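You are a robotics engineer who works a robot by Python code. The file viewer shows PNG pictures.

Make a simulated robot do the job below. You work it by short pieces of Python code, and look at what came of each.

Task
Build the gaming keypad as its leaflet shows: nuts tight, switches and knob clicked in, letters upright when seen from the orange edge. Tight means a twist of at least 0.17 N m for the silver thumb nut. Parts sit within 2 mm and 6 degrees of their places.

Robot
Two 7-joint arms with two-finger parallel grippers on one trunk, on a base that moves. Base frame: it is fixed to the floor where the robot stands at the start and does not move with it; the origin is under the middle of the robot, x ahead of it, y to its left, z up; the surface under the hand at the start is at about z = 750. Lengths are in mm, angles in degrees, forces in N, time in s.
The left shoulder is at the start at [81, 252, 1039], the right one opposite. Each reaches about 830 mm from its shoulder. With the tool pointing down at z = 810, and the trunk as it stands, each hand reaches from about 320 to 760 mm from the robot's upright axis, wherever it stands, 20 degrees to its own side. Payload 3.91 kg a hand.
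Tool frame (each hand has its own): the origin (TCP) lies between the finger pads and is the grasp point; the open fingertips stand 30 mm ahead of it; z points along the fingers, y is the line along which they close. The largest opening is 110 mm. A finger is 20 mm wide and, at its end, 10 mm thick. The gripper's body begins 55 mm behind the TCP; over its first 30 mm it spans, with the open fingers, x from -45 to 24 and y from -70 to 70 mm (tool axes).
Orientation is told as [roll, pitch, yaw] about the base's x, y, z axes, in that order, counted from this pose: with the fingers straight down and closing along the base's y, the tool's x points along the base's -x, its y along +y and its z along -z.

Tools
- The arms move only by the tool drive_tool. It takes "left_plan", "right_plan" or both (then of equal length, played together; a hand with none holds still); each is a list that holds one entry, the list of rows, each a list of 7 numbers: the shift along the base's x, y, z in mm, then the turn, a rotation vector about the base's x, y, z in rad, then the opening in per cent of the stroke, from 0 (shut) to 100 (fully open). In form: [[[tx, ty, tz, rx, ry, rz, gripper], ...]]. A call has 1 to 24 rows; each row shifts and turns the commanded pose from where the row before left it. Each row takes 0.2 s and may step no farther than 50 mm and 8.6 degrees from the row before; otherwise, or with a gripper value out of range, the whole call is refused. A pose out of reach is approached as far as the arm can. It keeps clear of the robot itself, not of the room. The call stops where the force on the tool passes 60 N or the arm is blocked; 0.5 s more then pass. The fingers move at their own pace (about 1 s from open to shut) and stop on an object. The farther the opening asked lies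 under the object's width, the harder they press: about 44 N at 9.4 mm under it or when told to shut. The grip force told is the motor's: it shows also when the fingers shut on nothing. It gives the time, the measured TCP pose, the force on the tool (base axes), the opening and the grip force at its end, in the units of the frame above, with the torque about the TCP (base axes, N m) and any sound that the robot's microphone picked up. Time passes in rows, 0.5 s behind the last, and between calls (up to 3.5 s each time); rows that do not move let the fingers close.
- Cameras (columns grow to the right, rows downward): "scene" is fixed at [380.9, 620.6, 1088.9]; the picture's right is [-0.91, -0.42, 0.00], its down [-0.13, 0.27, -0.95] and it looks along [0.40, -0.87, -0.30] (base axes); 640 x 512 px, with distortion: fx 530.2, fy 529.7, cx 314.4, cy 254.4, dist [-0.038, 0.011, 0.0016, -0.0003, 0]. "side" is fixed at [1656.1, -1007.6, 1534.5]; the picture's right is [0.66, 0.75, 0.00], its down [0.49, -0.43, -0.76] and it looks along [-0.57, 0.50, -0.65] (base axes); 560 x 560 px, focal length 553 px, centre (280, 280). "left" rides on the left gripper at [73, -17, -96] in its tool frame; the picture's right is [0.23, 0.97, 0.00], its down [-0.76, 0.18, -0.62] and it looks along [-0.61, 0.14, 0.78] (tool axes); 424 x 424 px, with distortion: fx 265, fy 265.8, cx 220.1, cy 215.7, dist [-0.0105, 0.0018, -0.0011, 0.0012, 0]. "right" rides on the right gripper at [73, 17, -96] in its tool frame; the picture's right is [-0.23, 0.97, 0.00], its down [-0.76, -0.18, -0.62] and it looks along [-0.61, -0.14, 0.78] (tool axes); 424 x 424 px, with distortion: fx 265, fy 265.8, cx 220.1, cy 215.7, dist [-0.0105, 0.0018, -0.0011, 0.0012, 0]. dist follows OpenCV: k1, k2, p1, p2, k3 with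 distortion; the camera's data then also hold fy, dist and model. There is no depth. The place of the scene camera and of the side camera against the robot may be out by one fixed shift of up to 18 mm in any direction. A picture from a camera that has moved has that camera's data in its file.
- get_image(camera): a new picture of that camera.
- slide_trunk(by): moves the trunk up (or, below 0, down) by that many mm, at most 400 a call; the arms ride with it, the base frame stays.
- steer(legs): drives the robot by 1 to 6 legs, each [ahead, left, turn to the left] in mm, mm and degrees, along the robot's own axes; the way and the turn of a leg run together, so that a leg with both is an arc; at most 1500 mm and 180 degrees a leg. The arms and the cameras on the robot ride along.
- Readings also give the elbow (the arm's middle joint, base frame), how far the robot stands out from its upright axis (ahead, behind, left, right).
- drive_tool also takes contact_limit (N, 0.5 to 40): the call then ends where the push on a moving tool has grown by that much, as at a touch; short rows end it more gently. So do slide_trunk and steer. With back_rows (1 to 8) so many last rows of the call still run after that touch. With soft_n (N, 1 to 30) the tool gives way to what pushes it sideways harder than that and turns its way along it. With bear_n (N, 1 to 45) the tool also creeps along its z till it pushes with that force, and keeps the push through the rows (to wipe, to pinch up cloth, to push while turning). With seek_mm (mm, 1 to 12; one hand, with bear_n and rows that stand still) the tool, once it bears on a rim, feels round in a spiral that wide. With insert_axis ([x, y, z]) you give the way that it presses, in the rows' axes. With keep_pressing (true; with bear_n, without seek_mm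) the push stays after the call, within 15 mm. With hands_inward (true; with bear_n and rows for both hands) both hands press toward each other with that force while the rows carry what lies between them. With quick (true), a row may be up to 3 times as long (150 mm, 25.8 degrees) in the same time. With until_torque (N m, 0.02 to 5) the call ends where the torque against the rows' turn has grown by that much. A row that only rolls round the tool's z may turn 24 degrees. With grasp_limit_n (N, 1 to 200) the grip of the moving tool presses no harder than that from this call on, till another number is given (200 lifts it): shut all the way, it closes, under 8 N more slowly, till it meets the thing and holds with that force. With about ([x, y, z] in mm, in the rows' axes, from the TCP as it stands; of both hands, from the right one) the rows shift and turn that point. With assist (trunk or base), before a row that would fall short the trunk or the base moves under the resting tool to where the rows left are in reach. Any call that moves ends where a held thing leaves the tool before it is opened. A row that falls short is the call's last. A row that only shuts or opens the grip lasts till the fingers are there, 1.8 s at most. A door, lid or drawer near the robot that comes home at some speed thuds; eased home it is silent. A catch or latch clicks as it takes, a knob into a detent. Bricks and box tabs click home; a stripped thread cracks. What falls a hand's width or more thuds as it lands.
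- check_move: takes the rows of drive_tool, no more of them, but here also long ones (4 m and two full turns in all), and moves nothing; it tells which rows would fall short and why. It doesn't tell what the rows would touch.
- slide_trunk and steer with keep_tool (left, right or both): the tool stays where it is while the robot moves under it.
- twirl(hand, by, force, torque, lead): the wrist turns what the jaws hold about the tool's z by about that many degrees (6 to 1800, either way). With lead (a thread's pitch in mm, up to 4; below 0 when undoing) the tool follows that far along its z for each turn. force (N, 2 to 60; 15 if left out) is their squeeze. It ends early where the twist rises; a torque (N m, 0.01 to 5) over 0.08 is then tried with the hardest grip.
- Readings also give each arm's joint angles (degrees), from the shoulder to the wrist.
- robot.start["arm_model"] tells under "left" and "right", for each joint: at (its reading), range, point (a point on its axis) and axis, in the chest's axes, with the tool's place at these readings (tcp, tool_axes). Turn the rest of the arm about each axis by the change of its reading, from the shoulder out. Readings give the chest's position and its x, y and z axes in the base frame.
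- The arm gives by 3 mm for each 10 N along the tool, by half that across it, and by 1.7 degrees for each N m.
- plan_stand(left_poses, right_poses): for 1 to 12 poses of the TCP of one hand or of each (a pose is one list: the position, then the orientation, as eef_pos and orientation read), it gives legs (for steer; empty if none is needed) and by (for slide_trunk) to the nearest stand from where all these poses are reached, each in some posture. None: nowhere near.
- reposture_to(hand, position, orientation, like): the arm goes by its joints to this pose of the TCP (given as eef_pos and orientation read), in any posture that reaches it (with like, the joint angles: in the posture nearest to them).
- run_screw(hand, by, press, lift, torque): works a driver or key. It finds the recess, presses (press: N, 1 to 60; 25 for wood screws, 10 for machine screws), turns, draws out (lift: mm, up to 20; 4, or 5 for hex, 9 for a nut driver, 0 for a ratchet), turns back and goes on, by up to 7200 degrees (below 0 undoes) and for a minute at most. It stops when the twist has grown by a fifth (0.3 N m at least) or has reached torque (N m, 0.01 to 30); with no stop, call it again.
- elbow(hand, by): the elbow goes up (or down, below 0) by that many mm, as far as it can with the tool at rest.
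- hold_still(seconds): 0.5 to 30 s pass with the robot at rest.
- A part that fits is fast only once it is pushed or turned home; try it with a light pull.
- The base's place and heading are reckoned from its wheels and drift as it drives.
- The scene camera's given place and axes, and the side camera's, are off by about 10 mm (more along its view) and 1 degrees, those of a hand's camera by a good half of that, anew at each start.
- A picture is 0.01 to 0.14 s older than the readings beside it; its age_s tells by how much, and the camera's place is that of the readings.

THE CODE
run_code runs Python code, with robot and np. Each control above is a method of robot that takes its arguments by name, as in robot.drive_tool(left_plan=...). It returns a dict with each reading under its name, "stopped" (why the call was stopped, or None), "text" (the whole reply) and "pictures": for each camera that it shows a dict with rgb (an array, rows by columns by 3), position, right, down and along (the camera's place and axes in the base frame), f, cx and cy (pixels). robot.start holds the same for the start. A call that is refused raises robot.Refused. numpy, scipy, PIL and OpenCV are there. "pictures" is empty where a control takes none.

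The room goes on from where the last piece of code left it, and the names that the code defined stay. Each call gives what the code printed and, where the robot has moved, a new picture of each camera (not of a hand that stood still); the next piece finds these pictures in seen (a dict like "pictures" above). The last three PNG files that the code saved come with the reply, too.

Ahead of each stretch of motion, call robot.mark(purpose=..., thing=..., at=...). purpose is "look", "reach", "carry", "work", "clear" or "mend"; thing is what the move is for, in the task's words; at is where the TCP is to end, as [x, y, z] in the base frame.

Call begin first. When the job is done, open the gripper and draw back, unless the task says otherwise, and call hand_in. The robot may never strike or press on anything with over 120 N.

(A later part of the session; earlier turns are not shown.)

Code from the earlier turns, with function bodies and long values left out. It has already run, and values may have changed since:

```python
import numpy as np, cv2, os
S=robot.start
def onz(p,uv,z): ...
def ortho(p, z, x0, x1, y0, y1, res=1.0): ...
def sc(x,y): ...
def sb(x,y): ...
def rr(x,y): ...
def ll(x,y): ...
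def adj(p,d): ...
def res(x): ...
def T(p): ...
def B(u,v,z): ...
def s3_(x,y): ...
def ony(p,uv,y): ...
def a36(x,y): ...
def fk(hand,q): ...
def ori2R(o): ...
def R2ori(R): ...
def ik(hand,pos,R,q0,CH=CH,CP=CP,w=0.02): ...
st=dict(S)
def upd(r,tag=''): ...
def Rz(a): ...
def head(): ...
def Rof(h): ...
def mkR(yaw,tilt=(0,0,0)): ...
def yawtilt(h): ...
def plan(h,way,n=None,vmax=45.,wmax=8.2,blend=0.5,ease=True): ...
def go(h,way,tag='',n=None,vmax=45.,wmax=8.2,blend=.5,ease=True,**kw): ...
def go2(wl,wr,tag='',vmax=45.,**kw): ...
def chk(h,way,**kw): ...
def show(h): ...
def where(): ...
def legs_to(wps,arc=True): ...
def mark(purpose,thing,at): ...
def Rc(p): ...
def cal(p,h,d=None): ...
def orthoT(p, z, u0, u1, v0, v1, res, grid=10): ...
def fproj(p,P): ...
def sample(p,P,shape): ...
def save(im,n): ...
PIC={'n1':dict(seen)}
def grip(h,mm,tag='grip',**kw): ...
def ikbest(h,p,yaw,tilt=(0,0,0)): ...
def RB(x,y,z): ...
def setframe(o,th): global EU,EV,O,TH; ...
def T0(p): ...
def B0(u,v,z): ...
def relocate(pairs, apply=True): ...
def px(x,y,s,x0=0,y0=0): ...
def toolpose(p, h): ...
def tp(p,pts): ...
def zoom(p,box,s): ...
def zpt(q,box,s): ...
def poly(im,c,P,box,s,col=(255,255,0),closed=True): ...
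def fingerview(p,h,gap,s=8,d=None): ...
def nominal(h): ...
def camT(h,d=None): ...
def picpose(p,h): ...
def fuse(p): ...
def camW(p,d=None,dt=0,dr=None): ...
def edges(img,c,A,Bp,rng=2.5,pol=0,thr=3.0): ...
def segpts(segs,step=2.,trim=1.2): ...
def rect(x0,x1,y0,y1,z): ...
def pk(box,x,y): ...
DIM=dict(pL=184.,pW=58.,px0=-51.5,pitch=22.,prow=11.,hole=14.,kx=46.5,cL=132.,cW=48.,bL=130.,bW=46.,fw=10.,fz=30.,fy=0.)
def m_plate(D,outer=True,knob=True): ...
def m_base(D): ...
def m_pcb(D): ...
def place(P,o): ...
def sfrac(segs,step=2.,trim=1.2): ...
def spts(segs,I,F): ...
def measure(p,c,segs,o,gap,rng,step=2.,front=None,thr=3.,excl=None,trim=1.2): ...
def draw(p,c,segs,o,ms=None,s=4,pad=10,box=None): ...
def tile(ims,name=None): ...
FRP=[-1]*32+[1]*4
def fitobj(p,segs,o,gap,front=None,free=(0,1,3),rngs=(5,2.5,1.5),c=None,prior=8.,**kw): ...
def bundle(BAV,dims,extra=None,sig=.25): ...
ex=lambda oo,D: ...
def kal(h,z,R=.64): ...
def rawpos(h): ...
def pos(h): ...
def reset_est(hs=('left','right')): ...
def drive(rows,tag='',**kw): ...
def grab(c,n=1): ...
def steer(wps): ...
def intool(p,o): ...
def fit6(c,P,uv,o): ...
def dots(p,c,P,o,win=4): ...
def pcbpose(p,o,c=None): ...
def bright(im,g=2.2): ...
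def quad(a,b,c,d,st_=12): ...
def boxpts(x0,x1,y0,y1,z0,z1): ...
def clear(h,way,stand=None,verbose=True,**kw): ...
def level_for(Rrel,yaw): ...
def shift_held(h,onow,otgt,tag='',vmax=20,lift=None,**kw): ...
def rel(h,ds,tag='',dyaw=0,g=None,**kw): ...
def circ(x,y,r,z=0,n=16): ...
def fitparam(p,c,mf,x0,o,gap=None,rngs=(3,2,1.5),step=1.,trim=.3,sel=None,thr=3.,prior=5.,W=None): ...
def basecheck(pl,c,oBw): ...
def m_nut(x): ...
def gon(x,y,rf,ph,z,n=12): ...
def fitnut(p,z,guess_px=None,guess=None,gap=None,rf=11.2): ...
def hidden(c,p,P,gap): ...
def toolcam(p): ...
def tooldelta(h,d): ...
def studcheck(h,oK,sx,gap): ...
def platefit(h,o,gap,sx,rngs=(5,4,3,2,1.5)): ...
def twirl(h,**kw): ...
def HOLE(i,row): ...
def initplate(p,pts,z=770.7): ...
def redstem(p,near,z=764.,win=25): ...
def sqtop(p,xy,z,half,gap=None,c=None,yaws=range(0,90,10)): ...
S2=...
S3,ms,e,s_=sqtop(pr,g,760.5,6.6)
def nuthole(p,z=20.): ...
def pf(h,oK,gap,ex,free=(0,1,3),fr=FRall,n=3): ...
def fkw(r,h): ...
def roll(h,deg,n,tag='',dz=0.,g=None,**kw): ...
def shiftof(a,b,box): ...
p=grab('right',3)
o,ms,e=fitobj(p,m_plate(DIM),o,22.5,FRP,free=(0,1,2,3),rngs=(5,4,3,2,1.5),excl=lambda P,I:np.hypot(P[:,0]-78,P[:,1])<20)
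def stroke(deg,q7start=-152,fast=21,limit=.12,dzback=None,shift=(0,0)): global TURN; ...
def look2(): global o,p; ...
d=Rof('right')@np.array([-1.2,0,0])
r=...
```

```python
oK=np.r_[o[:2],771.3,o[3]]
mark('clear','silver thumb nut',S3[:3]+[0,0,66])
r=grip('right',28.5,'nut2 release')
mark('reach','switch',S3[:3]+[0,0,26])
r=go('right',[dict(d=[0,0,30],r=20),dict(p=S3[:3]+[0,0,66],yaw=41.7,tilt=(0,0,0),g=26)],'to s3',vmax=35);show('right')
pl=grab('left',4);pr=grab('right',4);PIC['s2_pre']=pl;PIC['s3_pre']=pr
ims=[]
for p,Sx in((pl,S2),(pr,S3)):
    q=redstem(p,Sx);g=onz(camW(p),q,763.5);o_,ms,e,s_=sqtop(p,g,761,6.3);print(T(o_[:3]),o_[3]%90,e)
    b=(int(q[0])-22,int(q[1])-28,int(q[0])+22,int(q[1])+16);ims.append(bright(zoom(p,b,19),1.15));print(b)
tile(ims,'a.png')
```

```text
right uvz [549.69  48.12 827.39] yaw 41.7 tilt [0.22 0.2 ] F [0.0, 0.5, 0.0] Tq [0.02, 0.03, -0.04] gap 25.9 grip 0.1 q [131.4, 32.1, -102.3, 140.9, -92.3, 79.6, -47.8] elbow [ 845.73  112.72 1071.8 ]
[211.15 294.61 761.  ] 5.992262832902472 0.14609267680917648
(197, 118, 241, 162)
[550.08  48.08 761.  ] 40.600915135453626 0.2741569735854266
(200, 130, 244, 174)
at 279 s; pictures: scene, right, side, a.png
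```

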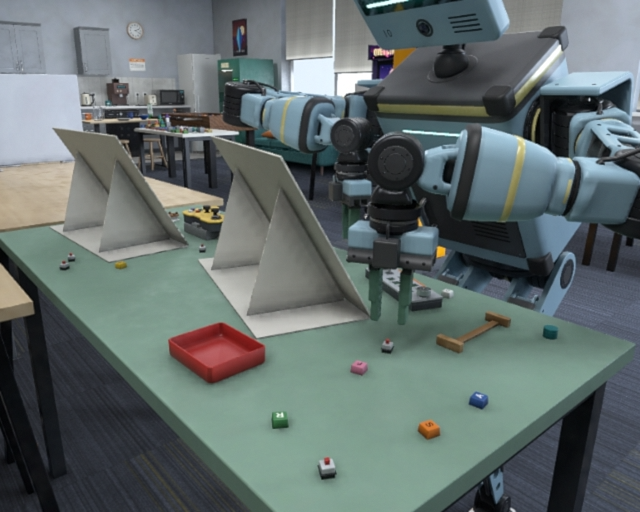

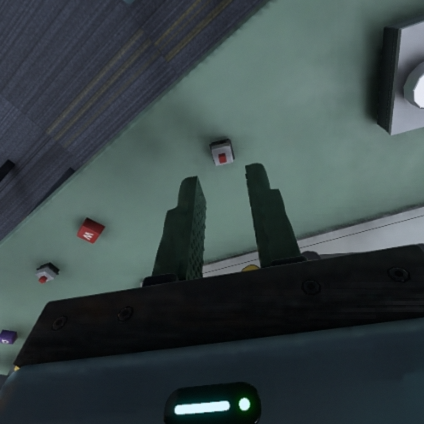

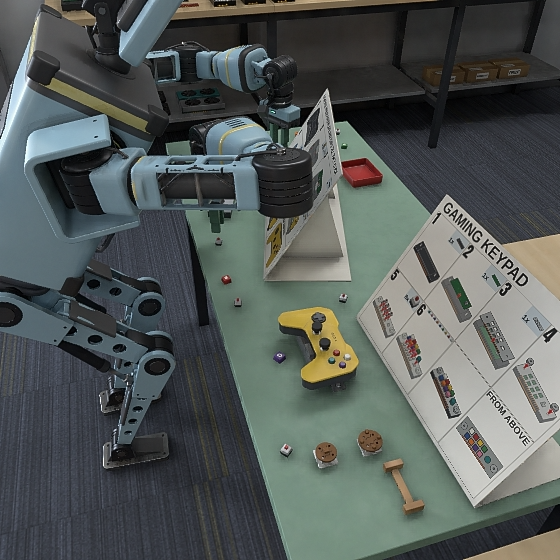

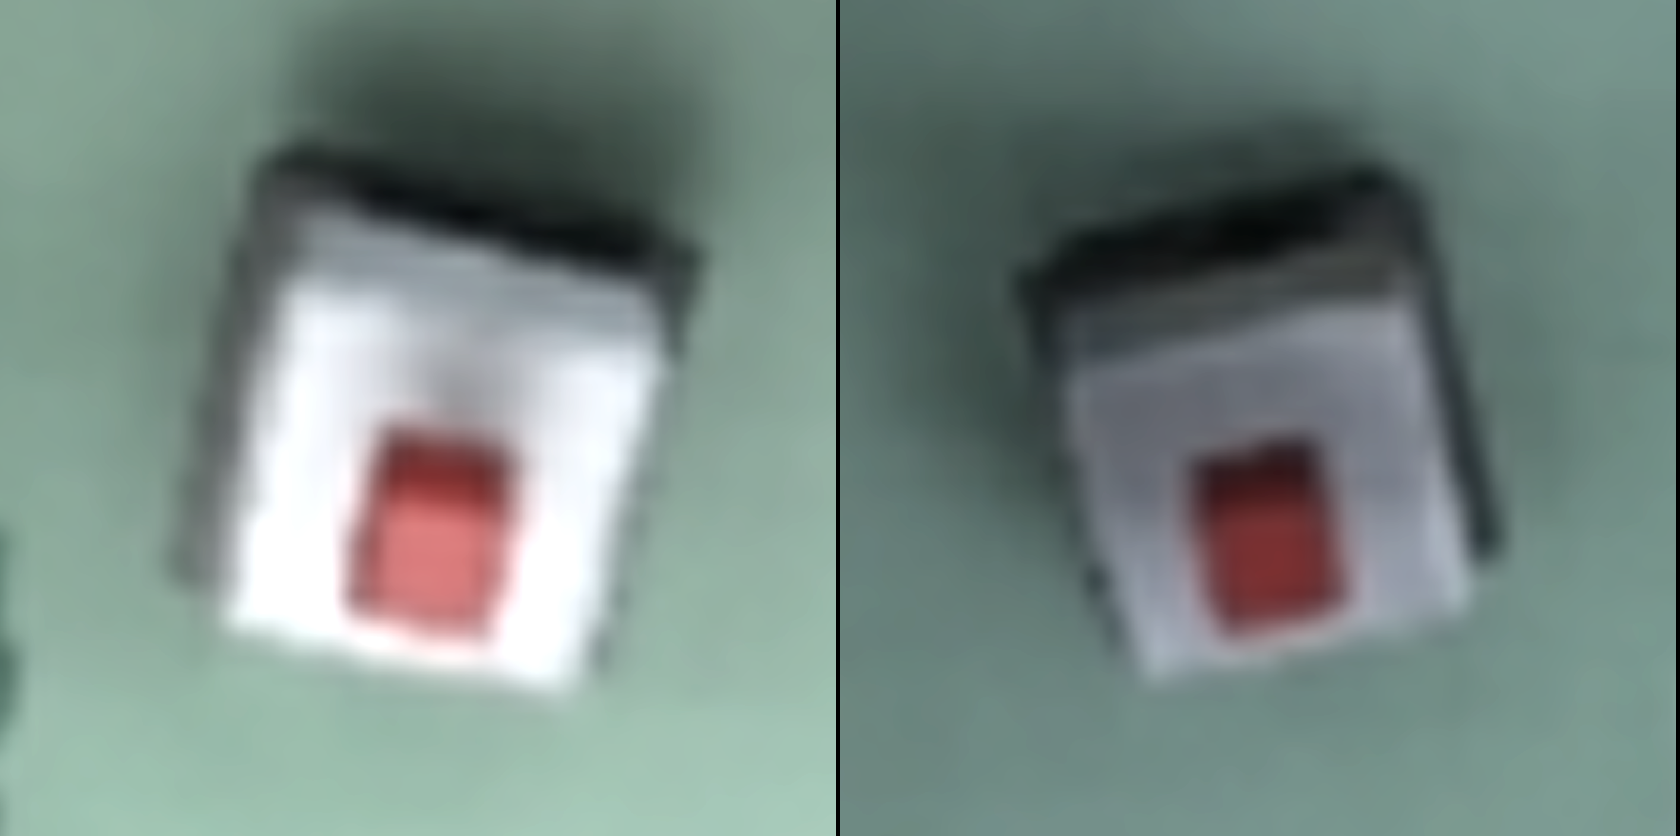

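```python
def frustum(a0,a1,z0,z1,n=4):
    if n==4: c_=np.array([(1,1),(-1,1),(-1,-1),(1,-1)],float)
    else: an=np.arange(n)*2*np.pi/n;c_=np.c_[np.cos(an),np.sin(an)]
    lo=np.c_[c_*a0,np.full(n,z0)];hi=np.c_[c_*a1,np.full(n,z1)]
    return [np.array([lo[i],lo[(i+1)%n],hi[(i+1)%n],hi[i]]) for i in range(n)]+[hi]
def m_switch(D): return frustum(D['b'],D['b'],0,D['hb'])+frustum(D['f'],D['f'],D['hb'],D['hf'])+frustum(D['t0'],D['t'],D['hf'],D['ht'])+frustum(D['s'],D['s'],D['ht'],D['hs'])
SS=8
def rend(c,faces,o,box,sig=.62):
    x0,y0,x1,y1=box;H,W=y1-y0,x1-x0;lab=np.zeros((H*SS,W*SS),np.uint8);cp=np.array(c['position'])
    P=place(np.vstack(faces),o);Q=((fproj(c,P)-[x0,y0]+.5)*SS-.5);k=0
    for i,f in enumerate(faces):
        V=P[k:k+len(f)];q=Q[k:k+len(f)];k+=len(f);nrm=np.cross(V[1]-V[0],V[2]-V[1])
        if nrm@(cp-V[0])>0: cv2.fillConvexPoly(lab,np.round(q*16).astype(np.int32),i+1,cv2.LINE_8,4)
    out=[]
    for i in range(len(faces)+1):
        m=cv2.resize((lab==i).astype(np.float32),(W,H),interpolation=cv2.INTER_AREA);out.append(cv2.GaussianBlur(m,(0,0),sig))
    return np.array(out)
def rres(p,c,faces,o,box,w,grad=(),show_=False,sig=.62):
    x0,y0,x1,y1=box;L=rend(c,faces,o,box,sig);im=p['rgb'][y0:y1,x0:x1].astype(float);H,W=im.shape[:2]
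    yy,xx=np.mgrid[:H,:W];xx=(xx-W/2)/W;yy=(yy-H/2)/H
    Bs=[L[0]*t for t in(1,xx,yy,xx*xx,yy*yy,xx*yy,xx**3,yy**3,xx*xx*yy,xx*yy*yy)]+list(L[1:])
    for g in grad:Bs+=[L[g+1]*xx,L[g+1]*yy,L[g+1]*xx*xx,L[g+1]*yy*yy]
    A=np.array(Bs).reshape(len(Bs),-1).T*w.reshape(-1,1);Y=im.reshape(-1,3)*w.reshape(-1,1);mu=Y.sum(0)/w.sum()
    pr_=np.zeros((len(Bs),3));pr_[0]=mu;pr_[10:10+len(faces)]=mu;lam=np.full(len(Bs),1e-3);lam[10:10+len(faces)]=.15
    co=np.linalg.solve(A.T@A+np.diag(lam),A.T@Y+lam[:,None]*pr_);R_=A@co-Y
    if show_: return np.clip(np.array(Bs).reshape(len(Bs),-1).T@co,0,255).reshape(H,W,3)*(w[...,None]>0)
    return R_.ravel()/ (mu.mean()/100)
def fingermask(p,gap,grow=0):
    ct=camT(p['hand']);m=np.zeros((424,424),np.uint8)
    for sg in(-1,1):
        for z0,z1,th in((26.3,0,10.8),(-1,-50,19)):
            V=[(x+1.9,sg*(gap/2+y),z) for x in(-10.6,10.6) for y in(-.4,th) for z in(z0,z1)]
            cv2.fillConvexPoly(m,cv2.convexHull(fproj(ct,V).round().astype(np.int32)),1)
    a,b=((222,280) if p['hand']=='left' else (303,240));cv2.fillConvexPoly(m,np.array([[0,a],[423,b],[423,423],[0,423]]),1)
    return cv2.dilate(m,np.ones((3,3),np.uint8),iterations=grow) if grow else m
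def setup(p,c,faces,o,gap=None,ring=3):
    Q=fproj(c,place(np.vstack(faces),o));H,W=p['rgb'].shape[:2]
    box=(max(int(Q[:,0].min())-6,0),max(int(Q[:,1].min())-6,0),min(int(Q[:,0].max())+8,W),min(int(Q[:,1].max())+8,H))
    w=cv2.dilate((rend(c,faces,o,box)[0]<.5).astype(np.uint8),cv2.getStructuringElement(cv2.MORPH_ELLIPSE,(2*ring+1,2*ring+1))).astype(float)
    if gap is not None: w*=1-fingermask(p,gap,1)[box[1]:box[3],box[0]:box[2]]
    return box,w
def gn(f,x0,steps,iters=8,prior=None):
    x=np.array(x0,float);steps=np.array(steps,float)
    for it in range(iters):
        r0=f(x);J=np.array([(f(x+np.eye(len(x))[i]*steps[i])-f(x-np.eye(len(x))[i]*steps[i]))/2 for i in range(len(x))]).T
        s=1.5*np.sqrt((r0**2).mean())+1;wt=1/(1+(r0/s)**2);Hs=J.T@(J*wt[:,None]);g=J.T@(r0*wt)
        if prior is not None: pw=(s*steps/np.array(prior))**2*4;Hs=Hs+np.diag(pw);g=g+pw*(x-x0)/steps
        dx=-np.linalg.solve(Hs+1e-3*np.diag(np.diag(Hs))+1e-9*np.eye(len(x)),g);dx=np.clip(dx,-6,6);x=x+dx*steps
        if np.abs(dx).max()<.08:break
    return x,np.sqrt((f(x)**2).mean())
def fitrend(p,faces,o,free=(0,1,3),gap=None,c=None,grad=(),prior=None,rounds=2):
    c=camW(p) if c is None else c;o=np.array(o,float);free=list(free);stp=np.array([.15,.15,.3,1,1.5,1.5])[free]
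    for k in range(rounds):
        box,w=setup(p,c,faces,o,gap)
        def f(x):
            oo_=o.copy();oo_[free]=x;return rres(p,c,faces,oo_,box,w,grad)
        o[free],e=gn(f,o[free],stp,prior=prior)
    return o,e
def showrend(p,faces,o,c=None,gap=None,grad=(),s=12):
    c=camW(p) if c is None else c;box,w=setup(p,c,faces,o,gap);im=rres(p,c,faces,o,box,w,grad,True).astype(np.uint8)
    a=p['rgb'][box[1]:box[3],box[0]:box[2]];g=200/np.percentile(a,98)
    return np.vstack([cv2.resize(bright(x,g),None,fx=s,fy=s,interpolation=cv2.INTER_CUBIC) for x in(a,im)])
SW=dict(b=6.7,hb=5.,f=7.8,hf=6.,t0=6.3,t=6.3,ht=11.5,s=2.3,hs=15.5);ZT=749.5
SV=[]
for k,near,yaw in(('s2_pre',S2,5),('s3_pre',S3,41),('r_wait',S3,41),('nut1_b',S2,5),('l_wait',S2,5),('pcb_view',None,None)):
    p=PIC[k];c=camW(p)
    if near is None: near=onz(c,(31,55),763.5)
    g=onz(c,redstem(p,near),764.);
    if yaw is None: yaw=sqtop(p,g,761,6.3)[0][3]
    o_,e=fitrend(p,m_switch(SW),[g[0],g[1],ZT,yaw],grad=(14,));SV.append([p,c,o_]);print(k,T(o_[:3]),o_[3]%90,e)
keys=['b','hb','f','hf','t0','t','ht','s','hs']
for rep in range(3):
    su=[setup(p,c,m_switch(SW),o_) for p,c,o_ in SV]
    def f(x):
        D=dict(zip(keys,x[:9]));F_=m_switch(D);return np.concatenate([rres(p,c,F_,np.r_[x[9+3*i:11+3*i],ZT,x[11+3*i]],*su[i],grad=(14,)) for i,(p,c,o_) in enumerate(SV)])
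    x,e=gn(f,np.r_[[SW[k] for k in keys],np.ravel([o_[[0,1,3]] for _,_,o_ in SV])],[.15,.3,.15,.3,.15,.15,.3,.15,.3]+[.15,.15,1]*len(SV),iters=4,prior=[1,.7,1,1,1,1,2,1,2]+[5,5,10]*len(SV))
    SW.update(zip(keys,map(float,x[:9])))
    for i in range(len(SV)):SV[i][2]=np.r_[x[9+3*i:11+3*i],ZT,x[11+3*i]]
    print({k:round(v,2) for k,v in SW.items()},e)
tile([showrend(p,m_switch(SW),o_,grad=(14,),s=7) for p,c,o_ in SV],'a.png');print([(T(o_[:3]).round(1).tolist(),round(o_[3]%90,1)) for _,_,o_ in SV])
```

```text
s2_pre [210.9  294.81 749.5 ] 5.215889156058583 6.624986544733884
s3_pre [550.73  48.31 749.5 ] 42.84926556389827 6.275624783524971
r_wait [549.39  48.81 749.5 ] 41.573831105295945 4.71604255180445
nut1_b [212.42 296.66 749.5 ] 3.9726662709326153 5.824445965980484
l_wait [213.74 295.42 749.5 ] 5.912994505383175 3.14963923227647
pcb_view [1129.75   36.92  749.5 ] 14.597107440626308 4.954015514991402
{'b': 6.45, 'hb': 4.83, 'f': 7.36, 'hf': 6.36, 't0': 6.47, 't': 6.32, 'ht': 11.95, 's': 2.2, 'hs': 17.55} 4.388571237257023
{'b': 6.43, 'hb': 4.79, 'f': 7.34, 'hf': 6.38, 't0': 6.48, 't': 6.32, 'ht': 11.96, 's': 2.2, 'hs': 17.67} 4.450632610309859
{'b': 6.44, 'hb': 4.76, 'f': 7.34, 'hf': 6.36, 't0': 6.49, 't': 6.32, 'ht': 11.95, 's': 2.2, 'hs': 17.64} 4.447780384309513
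[([211.2, 294.5, 749.5], np.float64(4.6)), ([550.4, 47.9, 749.5], np.float64(42.2)), ([549.7, 48.5, 749.5], np.float64(42.0)), ([212.5, 295.9, 749.5], np.float64(4.7)), ([214.0, 295.0, 749.5], np.float64(5.1)), ([1129.8, 37.4, 749.5], np.float64(15.0))]
at 279 s; pictures: a.png
```

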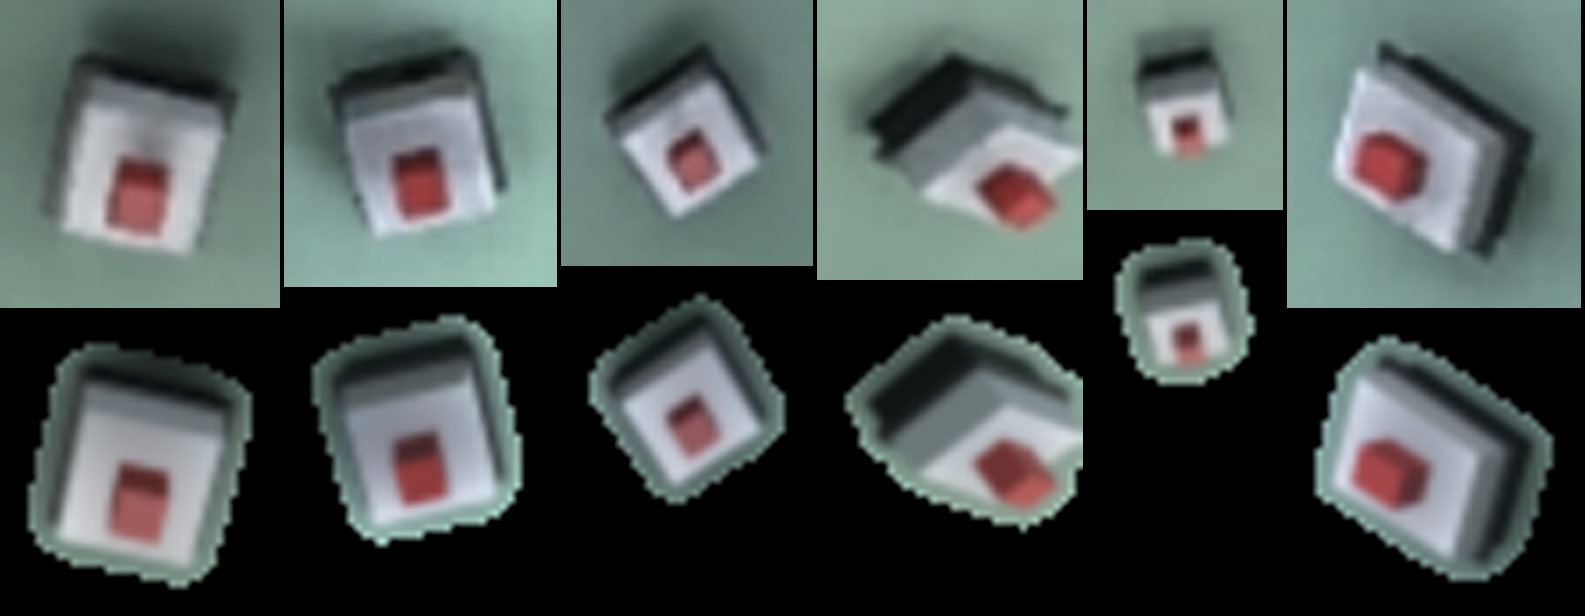

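```python
SW.update(b=6.5,hb=5.,f=7.45,hf=6.2,hs=17.)
FS=m_switch(SW)
def near90(y,ref): return y+90*np.round((ref-y)/90)
def locate_switch(p,near,yaw=None,z=None,gap=None,free=(0,1,3)):
    z=ZT if z is None else z;c=camW(p);g=onz(c,redstem(p,near,z+14.5),z+14.5)
    if yaw is None: yaw=sqtop(p,g,z+12,6.3)[0][3]
    return fitrend(p,FS,[g[0],g[1],z,yaw],grad=(14,),gap=gap,free=free)
S2,e=locate_switch(PIC['s2_pre'],S2,4.6)
tg=S2[:3]+[0,0,38];mark('reach','switch',tg)
r=go('left',[dict(p=tg+[0,0,15],yaw=near90(S2[3],94),tilt=(0,0,0),g=21,r=8),dict(p=tg)],'s2 down',vmax=14);show('left')
p=grab('left',3);PIC['s2_at']=p
o_,e=locate_switch(p,S2,S2[3],gap=21);print(intool(p,o_),o_[3],e)
o3,e=fitrend(p,FS,o_,free=(0,1,2,3),gap=21,grad=(14,));print('z free',intool(p,o3),o3[3],e)
tile([bright(zoom(p,(185,135,265,200),10),1.3),showrend(p,FS,o_,gap=21,grad=(14,),s=8)],'a.png')
```

```text
left uvz [211.3  294.49 787.22] yaw 94.8 tilt [-0.3  -0.03] F [0.2, -0.4, -0.3] Tq [0.0, 0.01, -0.02] gap 21.5 grip 0.0 q [105.9, 41.4, -75.4, 93.8, -102.7, 93.5, -100.4] elbow [ -4.35  76.21 965.3 ]
[-0.78  0.21 37.93] 4.671743758625484 6.747600701835027
z free [-4.18  0.99 44.43] 4.202283367598115 6.094743692615734
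at 280 s; pictures: scene, left, side, a.png
```

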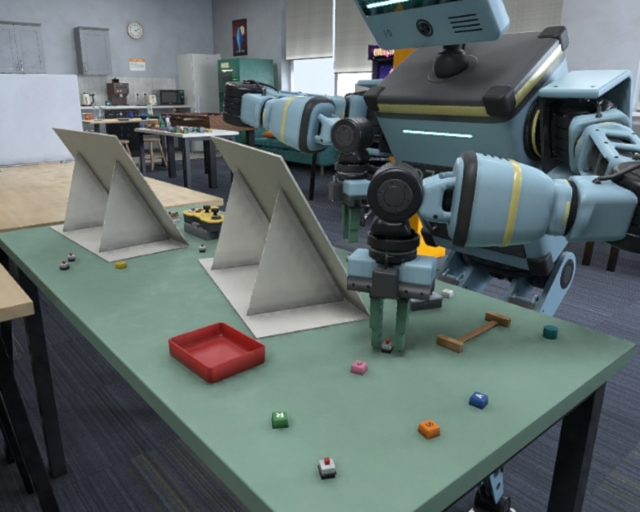

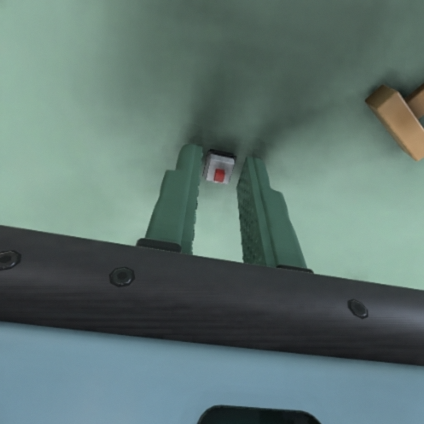

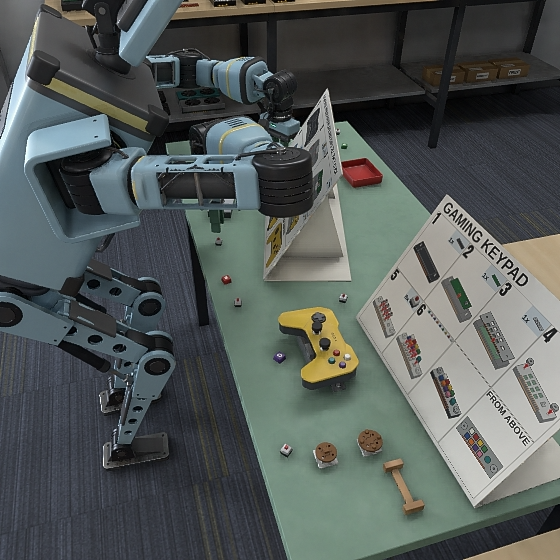

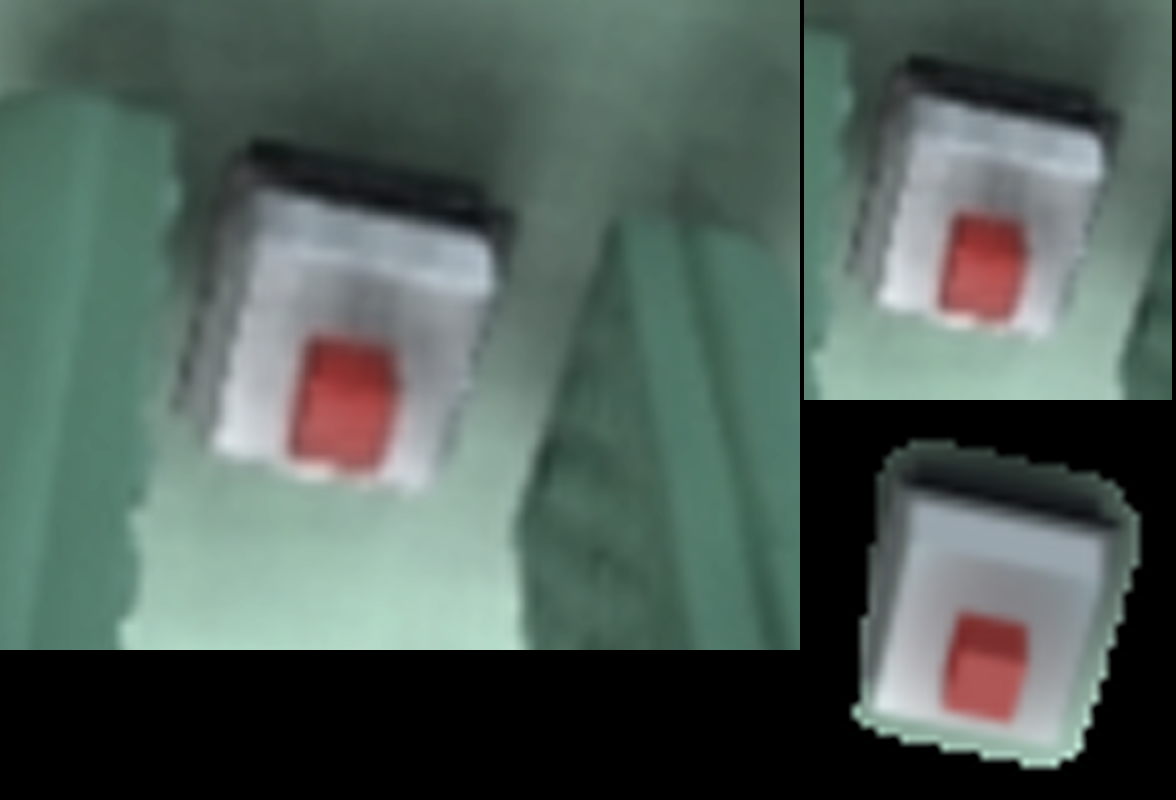

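```python
r=grip('left',0,'s2 grip');show('left')
hole=place([HOLE(0,1)],oK)[0];mark('carry','switch',hole+[0,0,33])
way=[dict(d=[0,0,55],r=35),dict(p=hole+[0,0,38+18],yaw=oK[3]+180,tilt=(0,0,0))]
clear('left',way)
r=go('left',way,'s2 carry',vmax=38);show('left')
p=grab('left',4);PIC['s2_over']=p;c=camW(p)
def exsw(h_):
    return lambda P,I:np.zeros(len(P),bool)
def platefit2(p,o,gap,done=(),held=True,free=(0,1,2,3),rngs=(4,3,2,1.5),cap=()):
    c=camW(p);t,R=fuse(p)
    for rep in range(2):
        m=np.zeros((424,424),np.uint8)
        def blk(V): cv2.fillConvexPoly(m,cv2.convexHull(fproj(c,V).round().astype(np.int32)),1)
        if held: blk(np.array([(x,y,z) for x in(-10,10) for y in(-10,10) for z in(20,39)])@R.T+t)
        for i,rw in done: blk(place([HOLE(i,rw)+(x,y,z) for x in(-7.8,7.8) for y in(-7.8,7.8) for z in(0,11)],o))
        for i,rw in cap: blk(place([HOLE(i,rw)+(x,y,z) for x in(-9.5,9.5) for y in(-9.5,9.5) for z in(5,20)],o))
        for sx,rad,hh in((-77.8,12.6,13),(77.8,12.6,13),(47,10 if KNOB else 3.5,22 if KNOB else 12)): blk(place([(sx+rad*np.cos(a),rad*np.sin(a),z) for a in np.arange(0,6.28,.5) for z in(0,hh)],o))
        m=cv2.dilate(m,np.ones((5,5),np.uint8))
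        def ex(P,I):
            q=np.clip(fproj(c,place(P,o)).round().astype(int),0,423);bad=m[q[:,1],q[:,0]]>0
            bad|=(I==32)&(P[:,0]>-62)&(P[:,0]<62)
            return bad
        o,ms,e=fitobj(p,m_plate(DIM),o,gap,FRP,free=free,rngs=rngs if rep==0 else (2,1.5),excl=ex)
    return o,ms,e
KNOB=False
o,ms,e=platefit2(p,oK,12);print('plate',T(o[:3]),o[3],e,np.bincount(ms[0]),'hole in tool',intool(p,place([HOLE(0,1)],o)[0]))
ct=toolcam(p)
def heldpose(p,z=38.,gap=None,faces=None,x0=(-.8,.3),grad=(14,),free=(0,1,3)):
    # frame with z up, x = tool x, y = -tool y
    c=toolcam(p);Fm=np.diag([1,-1,-1.]);c2=dict(c)
    for k in('position','right','down','along'):c2[k]=Fm@c[k]
    o,e=fitrend(p,FS if faces is None else faces,[x0[0],-x0[1],-z,0,0,0][:max(4,max(free)+1)],free=free,gap=p['gap'] if gap is None else gap,c=c2,grad=grad)
    return np.r_[o[0],-o[1],-o[2],o[3:]],e,c2,o
hp,e,c2,oh=heldpose(p);print('switch in tool',hp,e)
tile([draw(p,c,m_plate(DIM),o,ms,s=4.5,box=(150,0,330,210)),bright(zoom(p,(195,110,255,200),10),1.2),showrend(p,FS,oh,c=c2,gap=p['gap'],grad=(14,),s=8)],'a.png')
```

```text
left uvz [211.52 294.47 787.28] yaw 94.7 tilt [0.09 0.11] F [0.6, -0.4, 0.2] Tq [0.02, -0.02, 0.0] gap 12.0 grip 43.4 q [106.0, 41.3, -75.6, 94.1, -103.1, 93.5, -100.0] elbow [ -4.35  76.21 965.3 ]
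left clearance {'upper': (324, 7), 'elbow': (315, 7), 'fore': (126, 0), 'wrist': (77, 0), 'body': (37, 2), 'fing': (57, 3)} of 8 ik err 0.0 q [104.0, 36.0, -74.0, 127.0, -100.0, 103.0, -23.0] elbow [ 18.  91. 954.]
left uvz [316.46 130.44 828.32] yaw 135.0 tilt [ 0.35 -0.07] F [-0.4, -1.1, -0.2] Tq [-0.01, -0.02, 0.02] gap 12.0 grip 43.6 q [107.2, 36.9, -76.5, 127.8, -98.7, 100.7, -22.0] elbow [ 15.26  91.77 967.4 ]
plate [357.8  101.14 771.52] -45.05123228367002 0.1409472142565505 [ 0  6  3  0  0  6  1  0  0  6  6  0  0  6  6  0  0  6  6  0  0  6  6  0  0  0  6  0  0  0  4  0  3  0 34] hole in tool [ 0.65  1.97 56.38]
switch in tool [-0.52  0.48 38.    0.19] 7.759513761814436
at 282 s; pictures: scene, left, side, a.png
```

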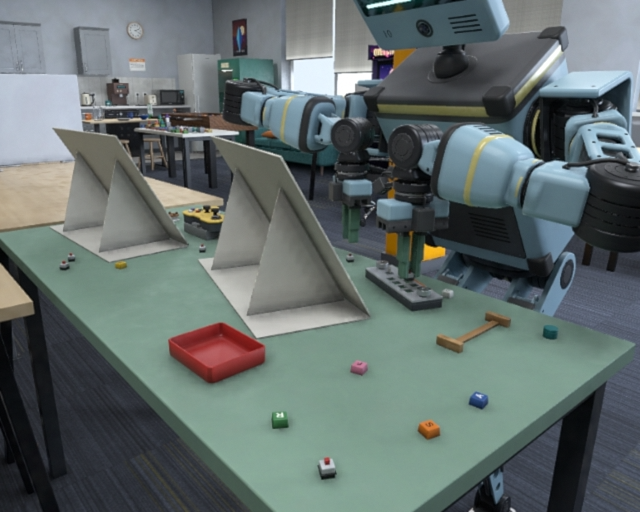

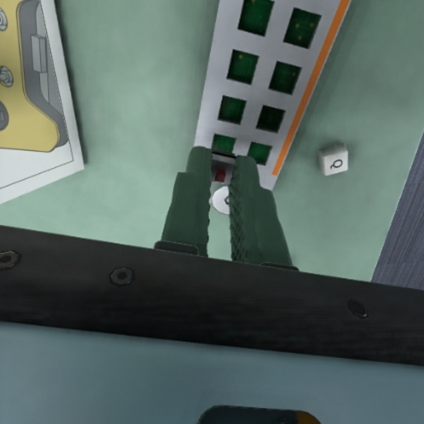

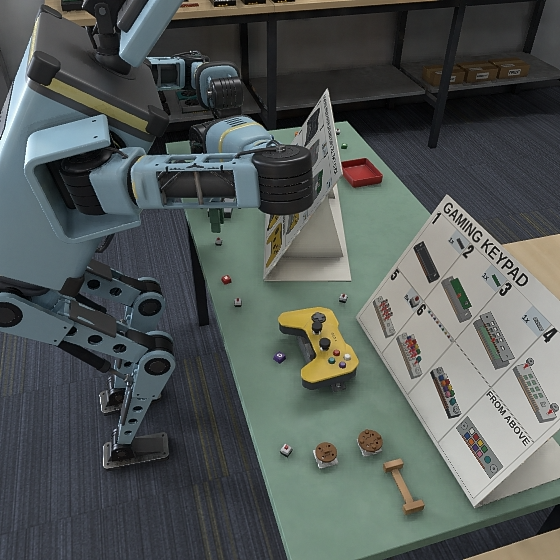

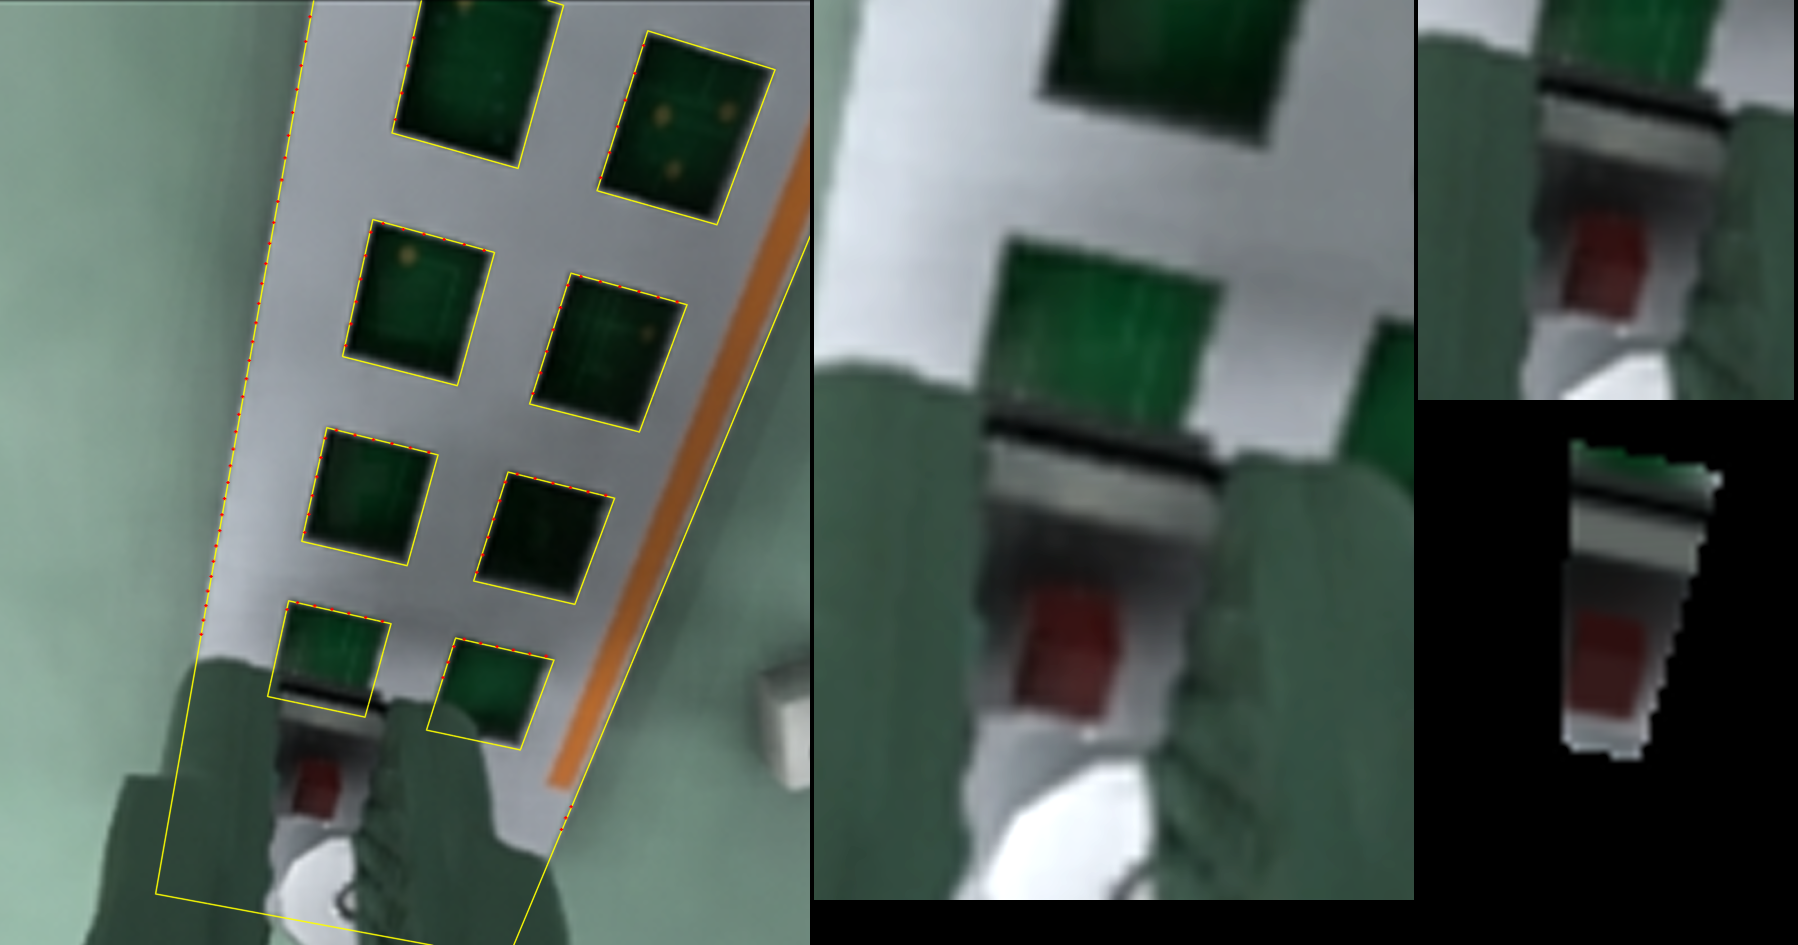

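```python
import inspect
p=grab('left',4)
from PIL import Image
im=Image.fromarray(p['rgb']).resize((1060,1060),Image.LANCZOS);im.save('/tmp/a.png')
show('left');show('right')
print(FS)
```

```text
left uvz [316.73 130.57 827.91] yaw 135.0 tilt [ 0.35 -0.07] F [-0.4, -1.1, -0.2] Tq [-0.01, -0.02, 0.02] gap 12.0 grip 43.6 q [107.2, 36.9, -76.5, 127.8, -98.7, 100.7, -22.0] elbow [ 15.26  91.77 967.4 ]
right uvz [550.13  48.36 827.63] yaw 41.7 tilt [0.15 0.13] F [-0.6, -0.5, 0.4] Tq [0.02, -0.02, 0.01] gap 25.9 grip 0.0 q [132.5, 31.7, -103.0, 140.8, -91.8, 78.8, -47.7] elbow [ 848.36  116.35 1078.2 ]
[array([[ 6.5,  6.5,  0. ],
       [-6.5,  6.5,  0. ],
       [-6.5,  6.5,  5. ],
       [ 6.5,  6.5,  5. ]]), array([[-6.5,  6.5,  0. ],
       [-6.5, -6.5,  0. ],
       [-6.5, -6.5,  5. ],
       [-6.5,  6.5,  5. ]]), array([[-6.5, -6.5,  0. ],
       [ 6.5, -6.5,  0. ],
       [ 6.5, -6.5,  5. ],
       [-6.5, -6.5,  5. ]]), array([[ 6.5, -6.5,  0. ],
       [ 6.5,  6.5,  0. ],
       [ 6.5,  6.5,  5. ],
       [ 6.5, -6.5,  5. ]]), array([[ 6.5,  6.5,  5. ],
       [-6.5,  6.5,  5. ],
       [-6.5, -6.5,  5. ],
       [ 6.5, -6.5,  5. ]]), array([[ 7.45,  7.45,  5.  ],
       [-7.45,  7.45,  5.  ],
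       [-7.45,  7.45,  6.2 ],
       [ 7.45,  7.45,  6.2 ]]), array([[-7.45,  7.45,  5.  ],
       [-7.45, -7.45,  5.  ],
       [-7.45, -7.45,  6.2 ],
       [-7.45,  7.45,  6.2 ]]), array([[-7.45, -7.45,  5.  ],
       [ 7.45, -7.45,  5.  ],
       [ 7.45, -7.45,  6.2 ],
       [-7.45, -7.45,  6.2 ]]), array([[ 7.45, -7.45,  5.  ],
       [ 7.45,  7.45,  5.  ],
       [ 7.45,  7.45,  6.2 ],
       [ 7.45, -7.45,  6.2 ]]), array([[ 7.45,  7.45,  6.2 ],
       [-7.45,  7.45,  6.2 ],
       [-7.45, -7.45,  6.2 ],
       [ 7.45, -7.45,  6.2 ]]), array([[ 6.49,  6.49,  6.2 ],
       [-6.49,  6.49,  6.2 ],
       [-6.32,  6.32, 11.95],
       [ 6.32,  6.32, 11.95]]), array([[-6.49,  6.49,  6.2 ],
       [-6.49, -6.49,  6.2 ],
       [-6.32, -6.32, 11.95],
       [-6.32,  6.32, 11.95]]), array([[-6.49, -6.49,  6.2 ],
       [ 6.49, -6.49,  6.2 ],
       [ 6.32, -6.32, 11.95],
       [-6.32, -6.32, 11.95]]), array([[ 6.49, -6.49,  6.2 ],
       [ 6.49,  6.49,  6.2 ],
       [ 6.32,  6.32, 11.95],
       [ 6.32, -6.32, 11.95]]), array([[ 6.32,  6.32, 11.95],
       [-6.32,  6.32, 11.95],
       [-6.32, -6.32, 11.95],
       [ 6.32, -6.32, 11.95]]), array([[ 2.2 ,  2.2 , 11.95],
       [-2.2 ,  2.2 , 11.95],
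       [-2.2 ,  2.2 , 17.  ],
       [ 2.2 ,  2.2 , 17.  ]]), array([[-2.2 ,  2.2 , 11.95],
       [-2.2 , -2.2 , 11.95],
       [-2.2 , -2.2 , 17.  ],
       [-2.2 ,  2.2 , 17.  ]]), array([[-2.2 , -2.2 , 11.95],
       [ 2.2 , -2.2 , 11.95],
       [ 2.2 , -2.2 , 17.  ],
       [-2.2 , -2.2 , 17.  ]]), array([[ 2.2 , -2.2 , 11.95],
       [ 2.2 ,  2.2 , 11.95],
       [ 2.2 ,  2.2 , 17.  ],
       [ 2.2 , -2.2 , 17.  ]]), array([[ 2.2,  2.2, 17. ],
       [-2.2,  2.2, 17. ],
       [-2.2, -2.2, 17. ],
       [ 2.2, -2.2, 17. ]])]
at 282 s; pictures: a.png
```

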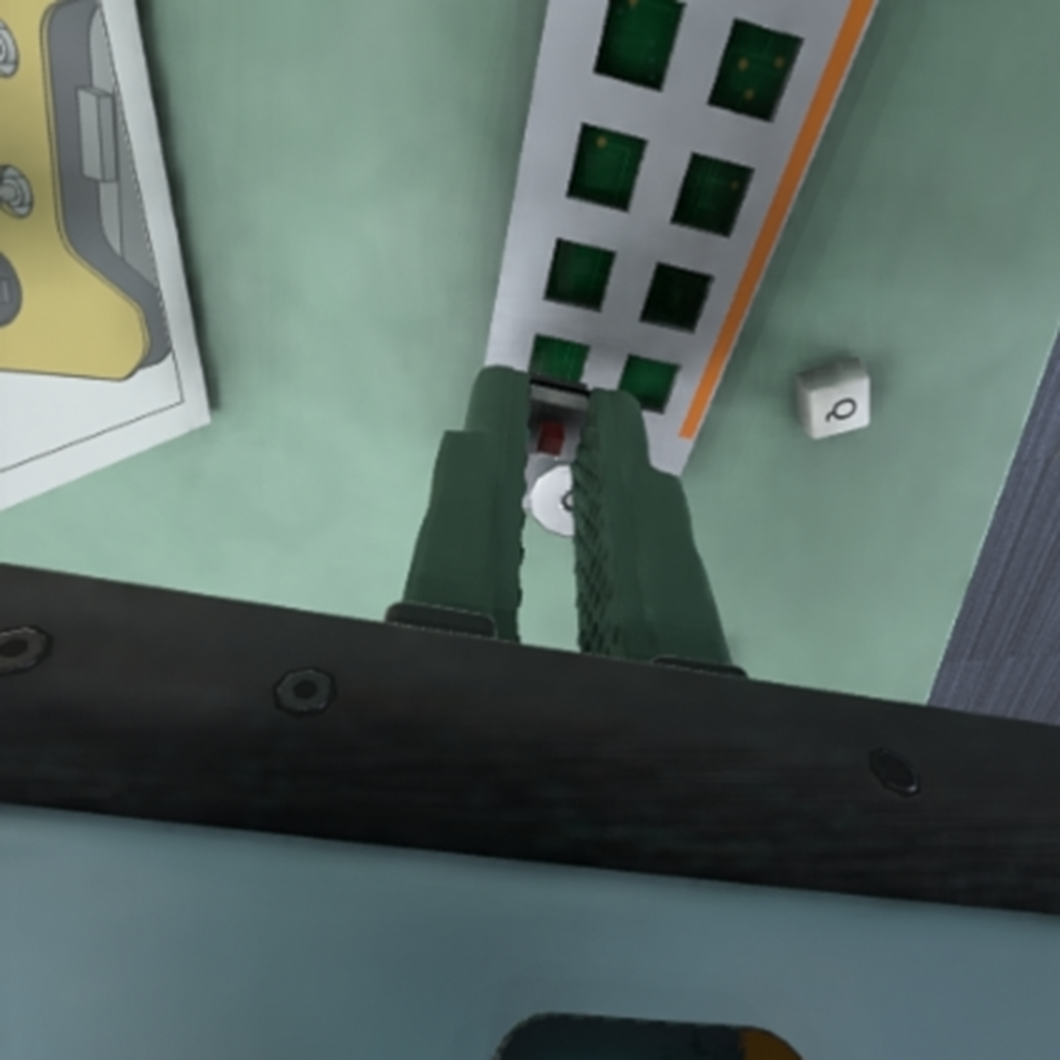

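```python
DONE=[];CAPS=[]
def measure(h,i,row,n=4,held=True,name='/tmp/a.png',free=(0,1,2,3)):
    global o,p
    p=grab(h,n)
    o,ms,e=platefit2(p,o,p['gap'],done=DONE,held=held,cap=CAPS,free=free)
    H=place(HOLE(i,row),o);ht=intool(p,H)
    print('plate',T(o[:3]).round(2),'yaw %.2f'%o[3],'e',e,'hole in tool',ht.round(2),'dyaw %.2f'%(((o[3]-yawtilt(h)[0]+45)%90)-45))
    if name: save(draw(p,camW(p),m_plate(DIM),o,ms,s=4,box=(150,0,400,240)),name)
    return ht
ht=measure('left',0,1,name=None)
foot=np.array([-.52,.48,38.])
d=Rof('left')@(ht-foot-[0,0,2.0]);print(d)
mark('carry','switch',pos('left')+d)
go('left',[dict(d=d)],'s2_low',vmax=10)
ht=measure('left',0,1)
show('left')
```

```text
Traceback (most recent call last):
  File "code82", line 10, in <module>
    ht=measure('left',0,1,name=None)
  File "code82", line 5, in measure
    o,ms,e=platefit2(p,o,p['gap'],done=DONE,held=held,cap=CAPS,free=free)
           ~~~~~~~~~^^^^^^^^^^^^^^^^^^^^^^^^^^^^^^^^^^^^^^^^^^^^^^^^^^^^^
  File "code78", line 23, in platefit2
    o,ms,e=fitobj(p,m_plate(DIM),o,gap,FRP,free=free,rngs=rngs if rep==0 else (2,1.5),excl=ex)
           ~~~~~~^^^^^^^^^^^^^^^^^^^^^^^^^^^^^^^^^^^^^^^^^^^^^^^^^^^^^^^^^^^^^^^^^^^^^^^^^^^^^
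  File "code25", line 4, in fitobj
    I,F,q,n=measure(p,c,segs,o,gap,rng,front=front,**kw);Pm=spts(segs,I,F);x0=o[free].copy()
            ~~~~~~~^^^^^^^^^^^^^^^^^^^^^^^^^^^^^^^^^^^^^
TypeError: measure() got an unexpected keyword argument 'front'
at 282 s; pictures: none, as the robot has not moved
```

```python
import linecache
s_=''.join(linecache.cache['code24'][2]);i_=s_.index('def measure');exec(s_[i_:s_.index('def fitobj')])
def seehole(h,i,row,n=4,held=True,name='/tmp/a.png',free=(0,1,2,3)):
    global o,p
    p=grab(h,n)
    o,ms,e=platefit2(p,o,p['gap'],done=DONE,held=held,cap=CAPS,free=free)
    H=place(HOLE(i,row),o);ht=intool(p,H)
    print('plate',T(o[:3]).round(2),'yaw %.2f'%o[3],'e %.2f'%e,len(ms[0]),'hole in tool',ht.round(2),'dyaw %.2f'%(((o[3]-yawtilt(h)[0]+45)%90)-45))
    if name: save(draw(p,camW(p),m_plate(DIM),o,ms,s=4,box=(150,0,400,240)),name)
    return ht
ht=seehole('left',0,1,name=None)
foot=np.array([-.52,.48,38.])
d=Rof('left')@(ht-foot-[0,0,2.0]);print(d)
assert np.linalg.norm(d[:2])<4 and -19<d[2]<-14
mark('carry','switch',pos('left')+d)
go('left',[dict(d=d)],'s2_low',vmax=10)
ht=seehole('left',0,1)
show('left')
```

```text
plate [357.8  101.14 771.52] yaw -45.05 e 0.13 111 hole in tool [ 0.65  1.97 56.38] dyaw -0.05
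[ -0.21  -1.78 -16.39]
plate [357.36 100.98 771.39] yaw -44.96 e 0.10 92 hole in tool [-1.3   1.1  40.48] dyaw 0.04
left uvz [317.75 128.95 811.87] yaw 135.0 tilt [ 0.28 -0.14] F [-0.1, -0.1, -0.9] Tq [-0.01, 0.0, 0.02] gap 12.0 grip 43.8 q [106.3, 37.0, -78.7, 127.6, -100.9, 98.9, -22.1] elbow [ 16.27  87.61 961.3 ]
at 283 s; pictures: scene, left, side, a.png
```

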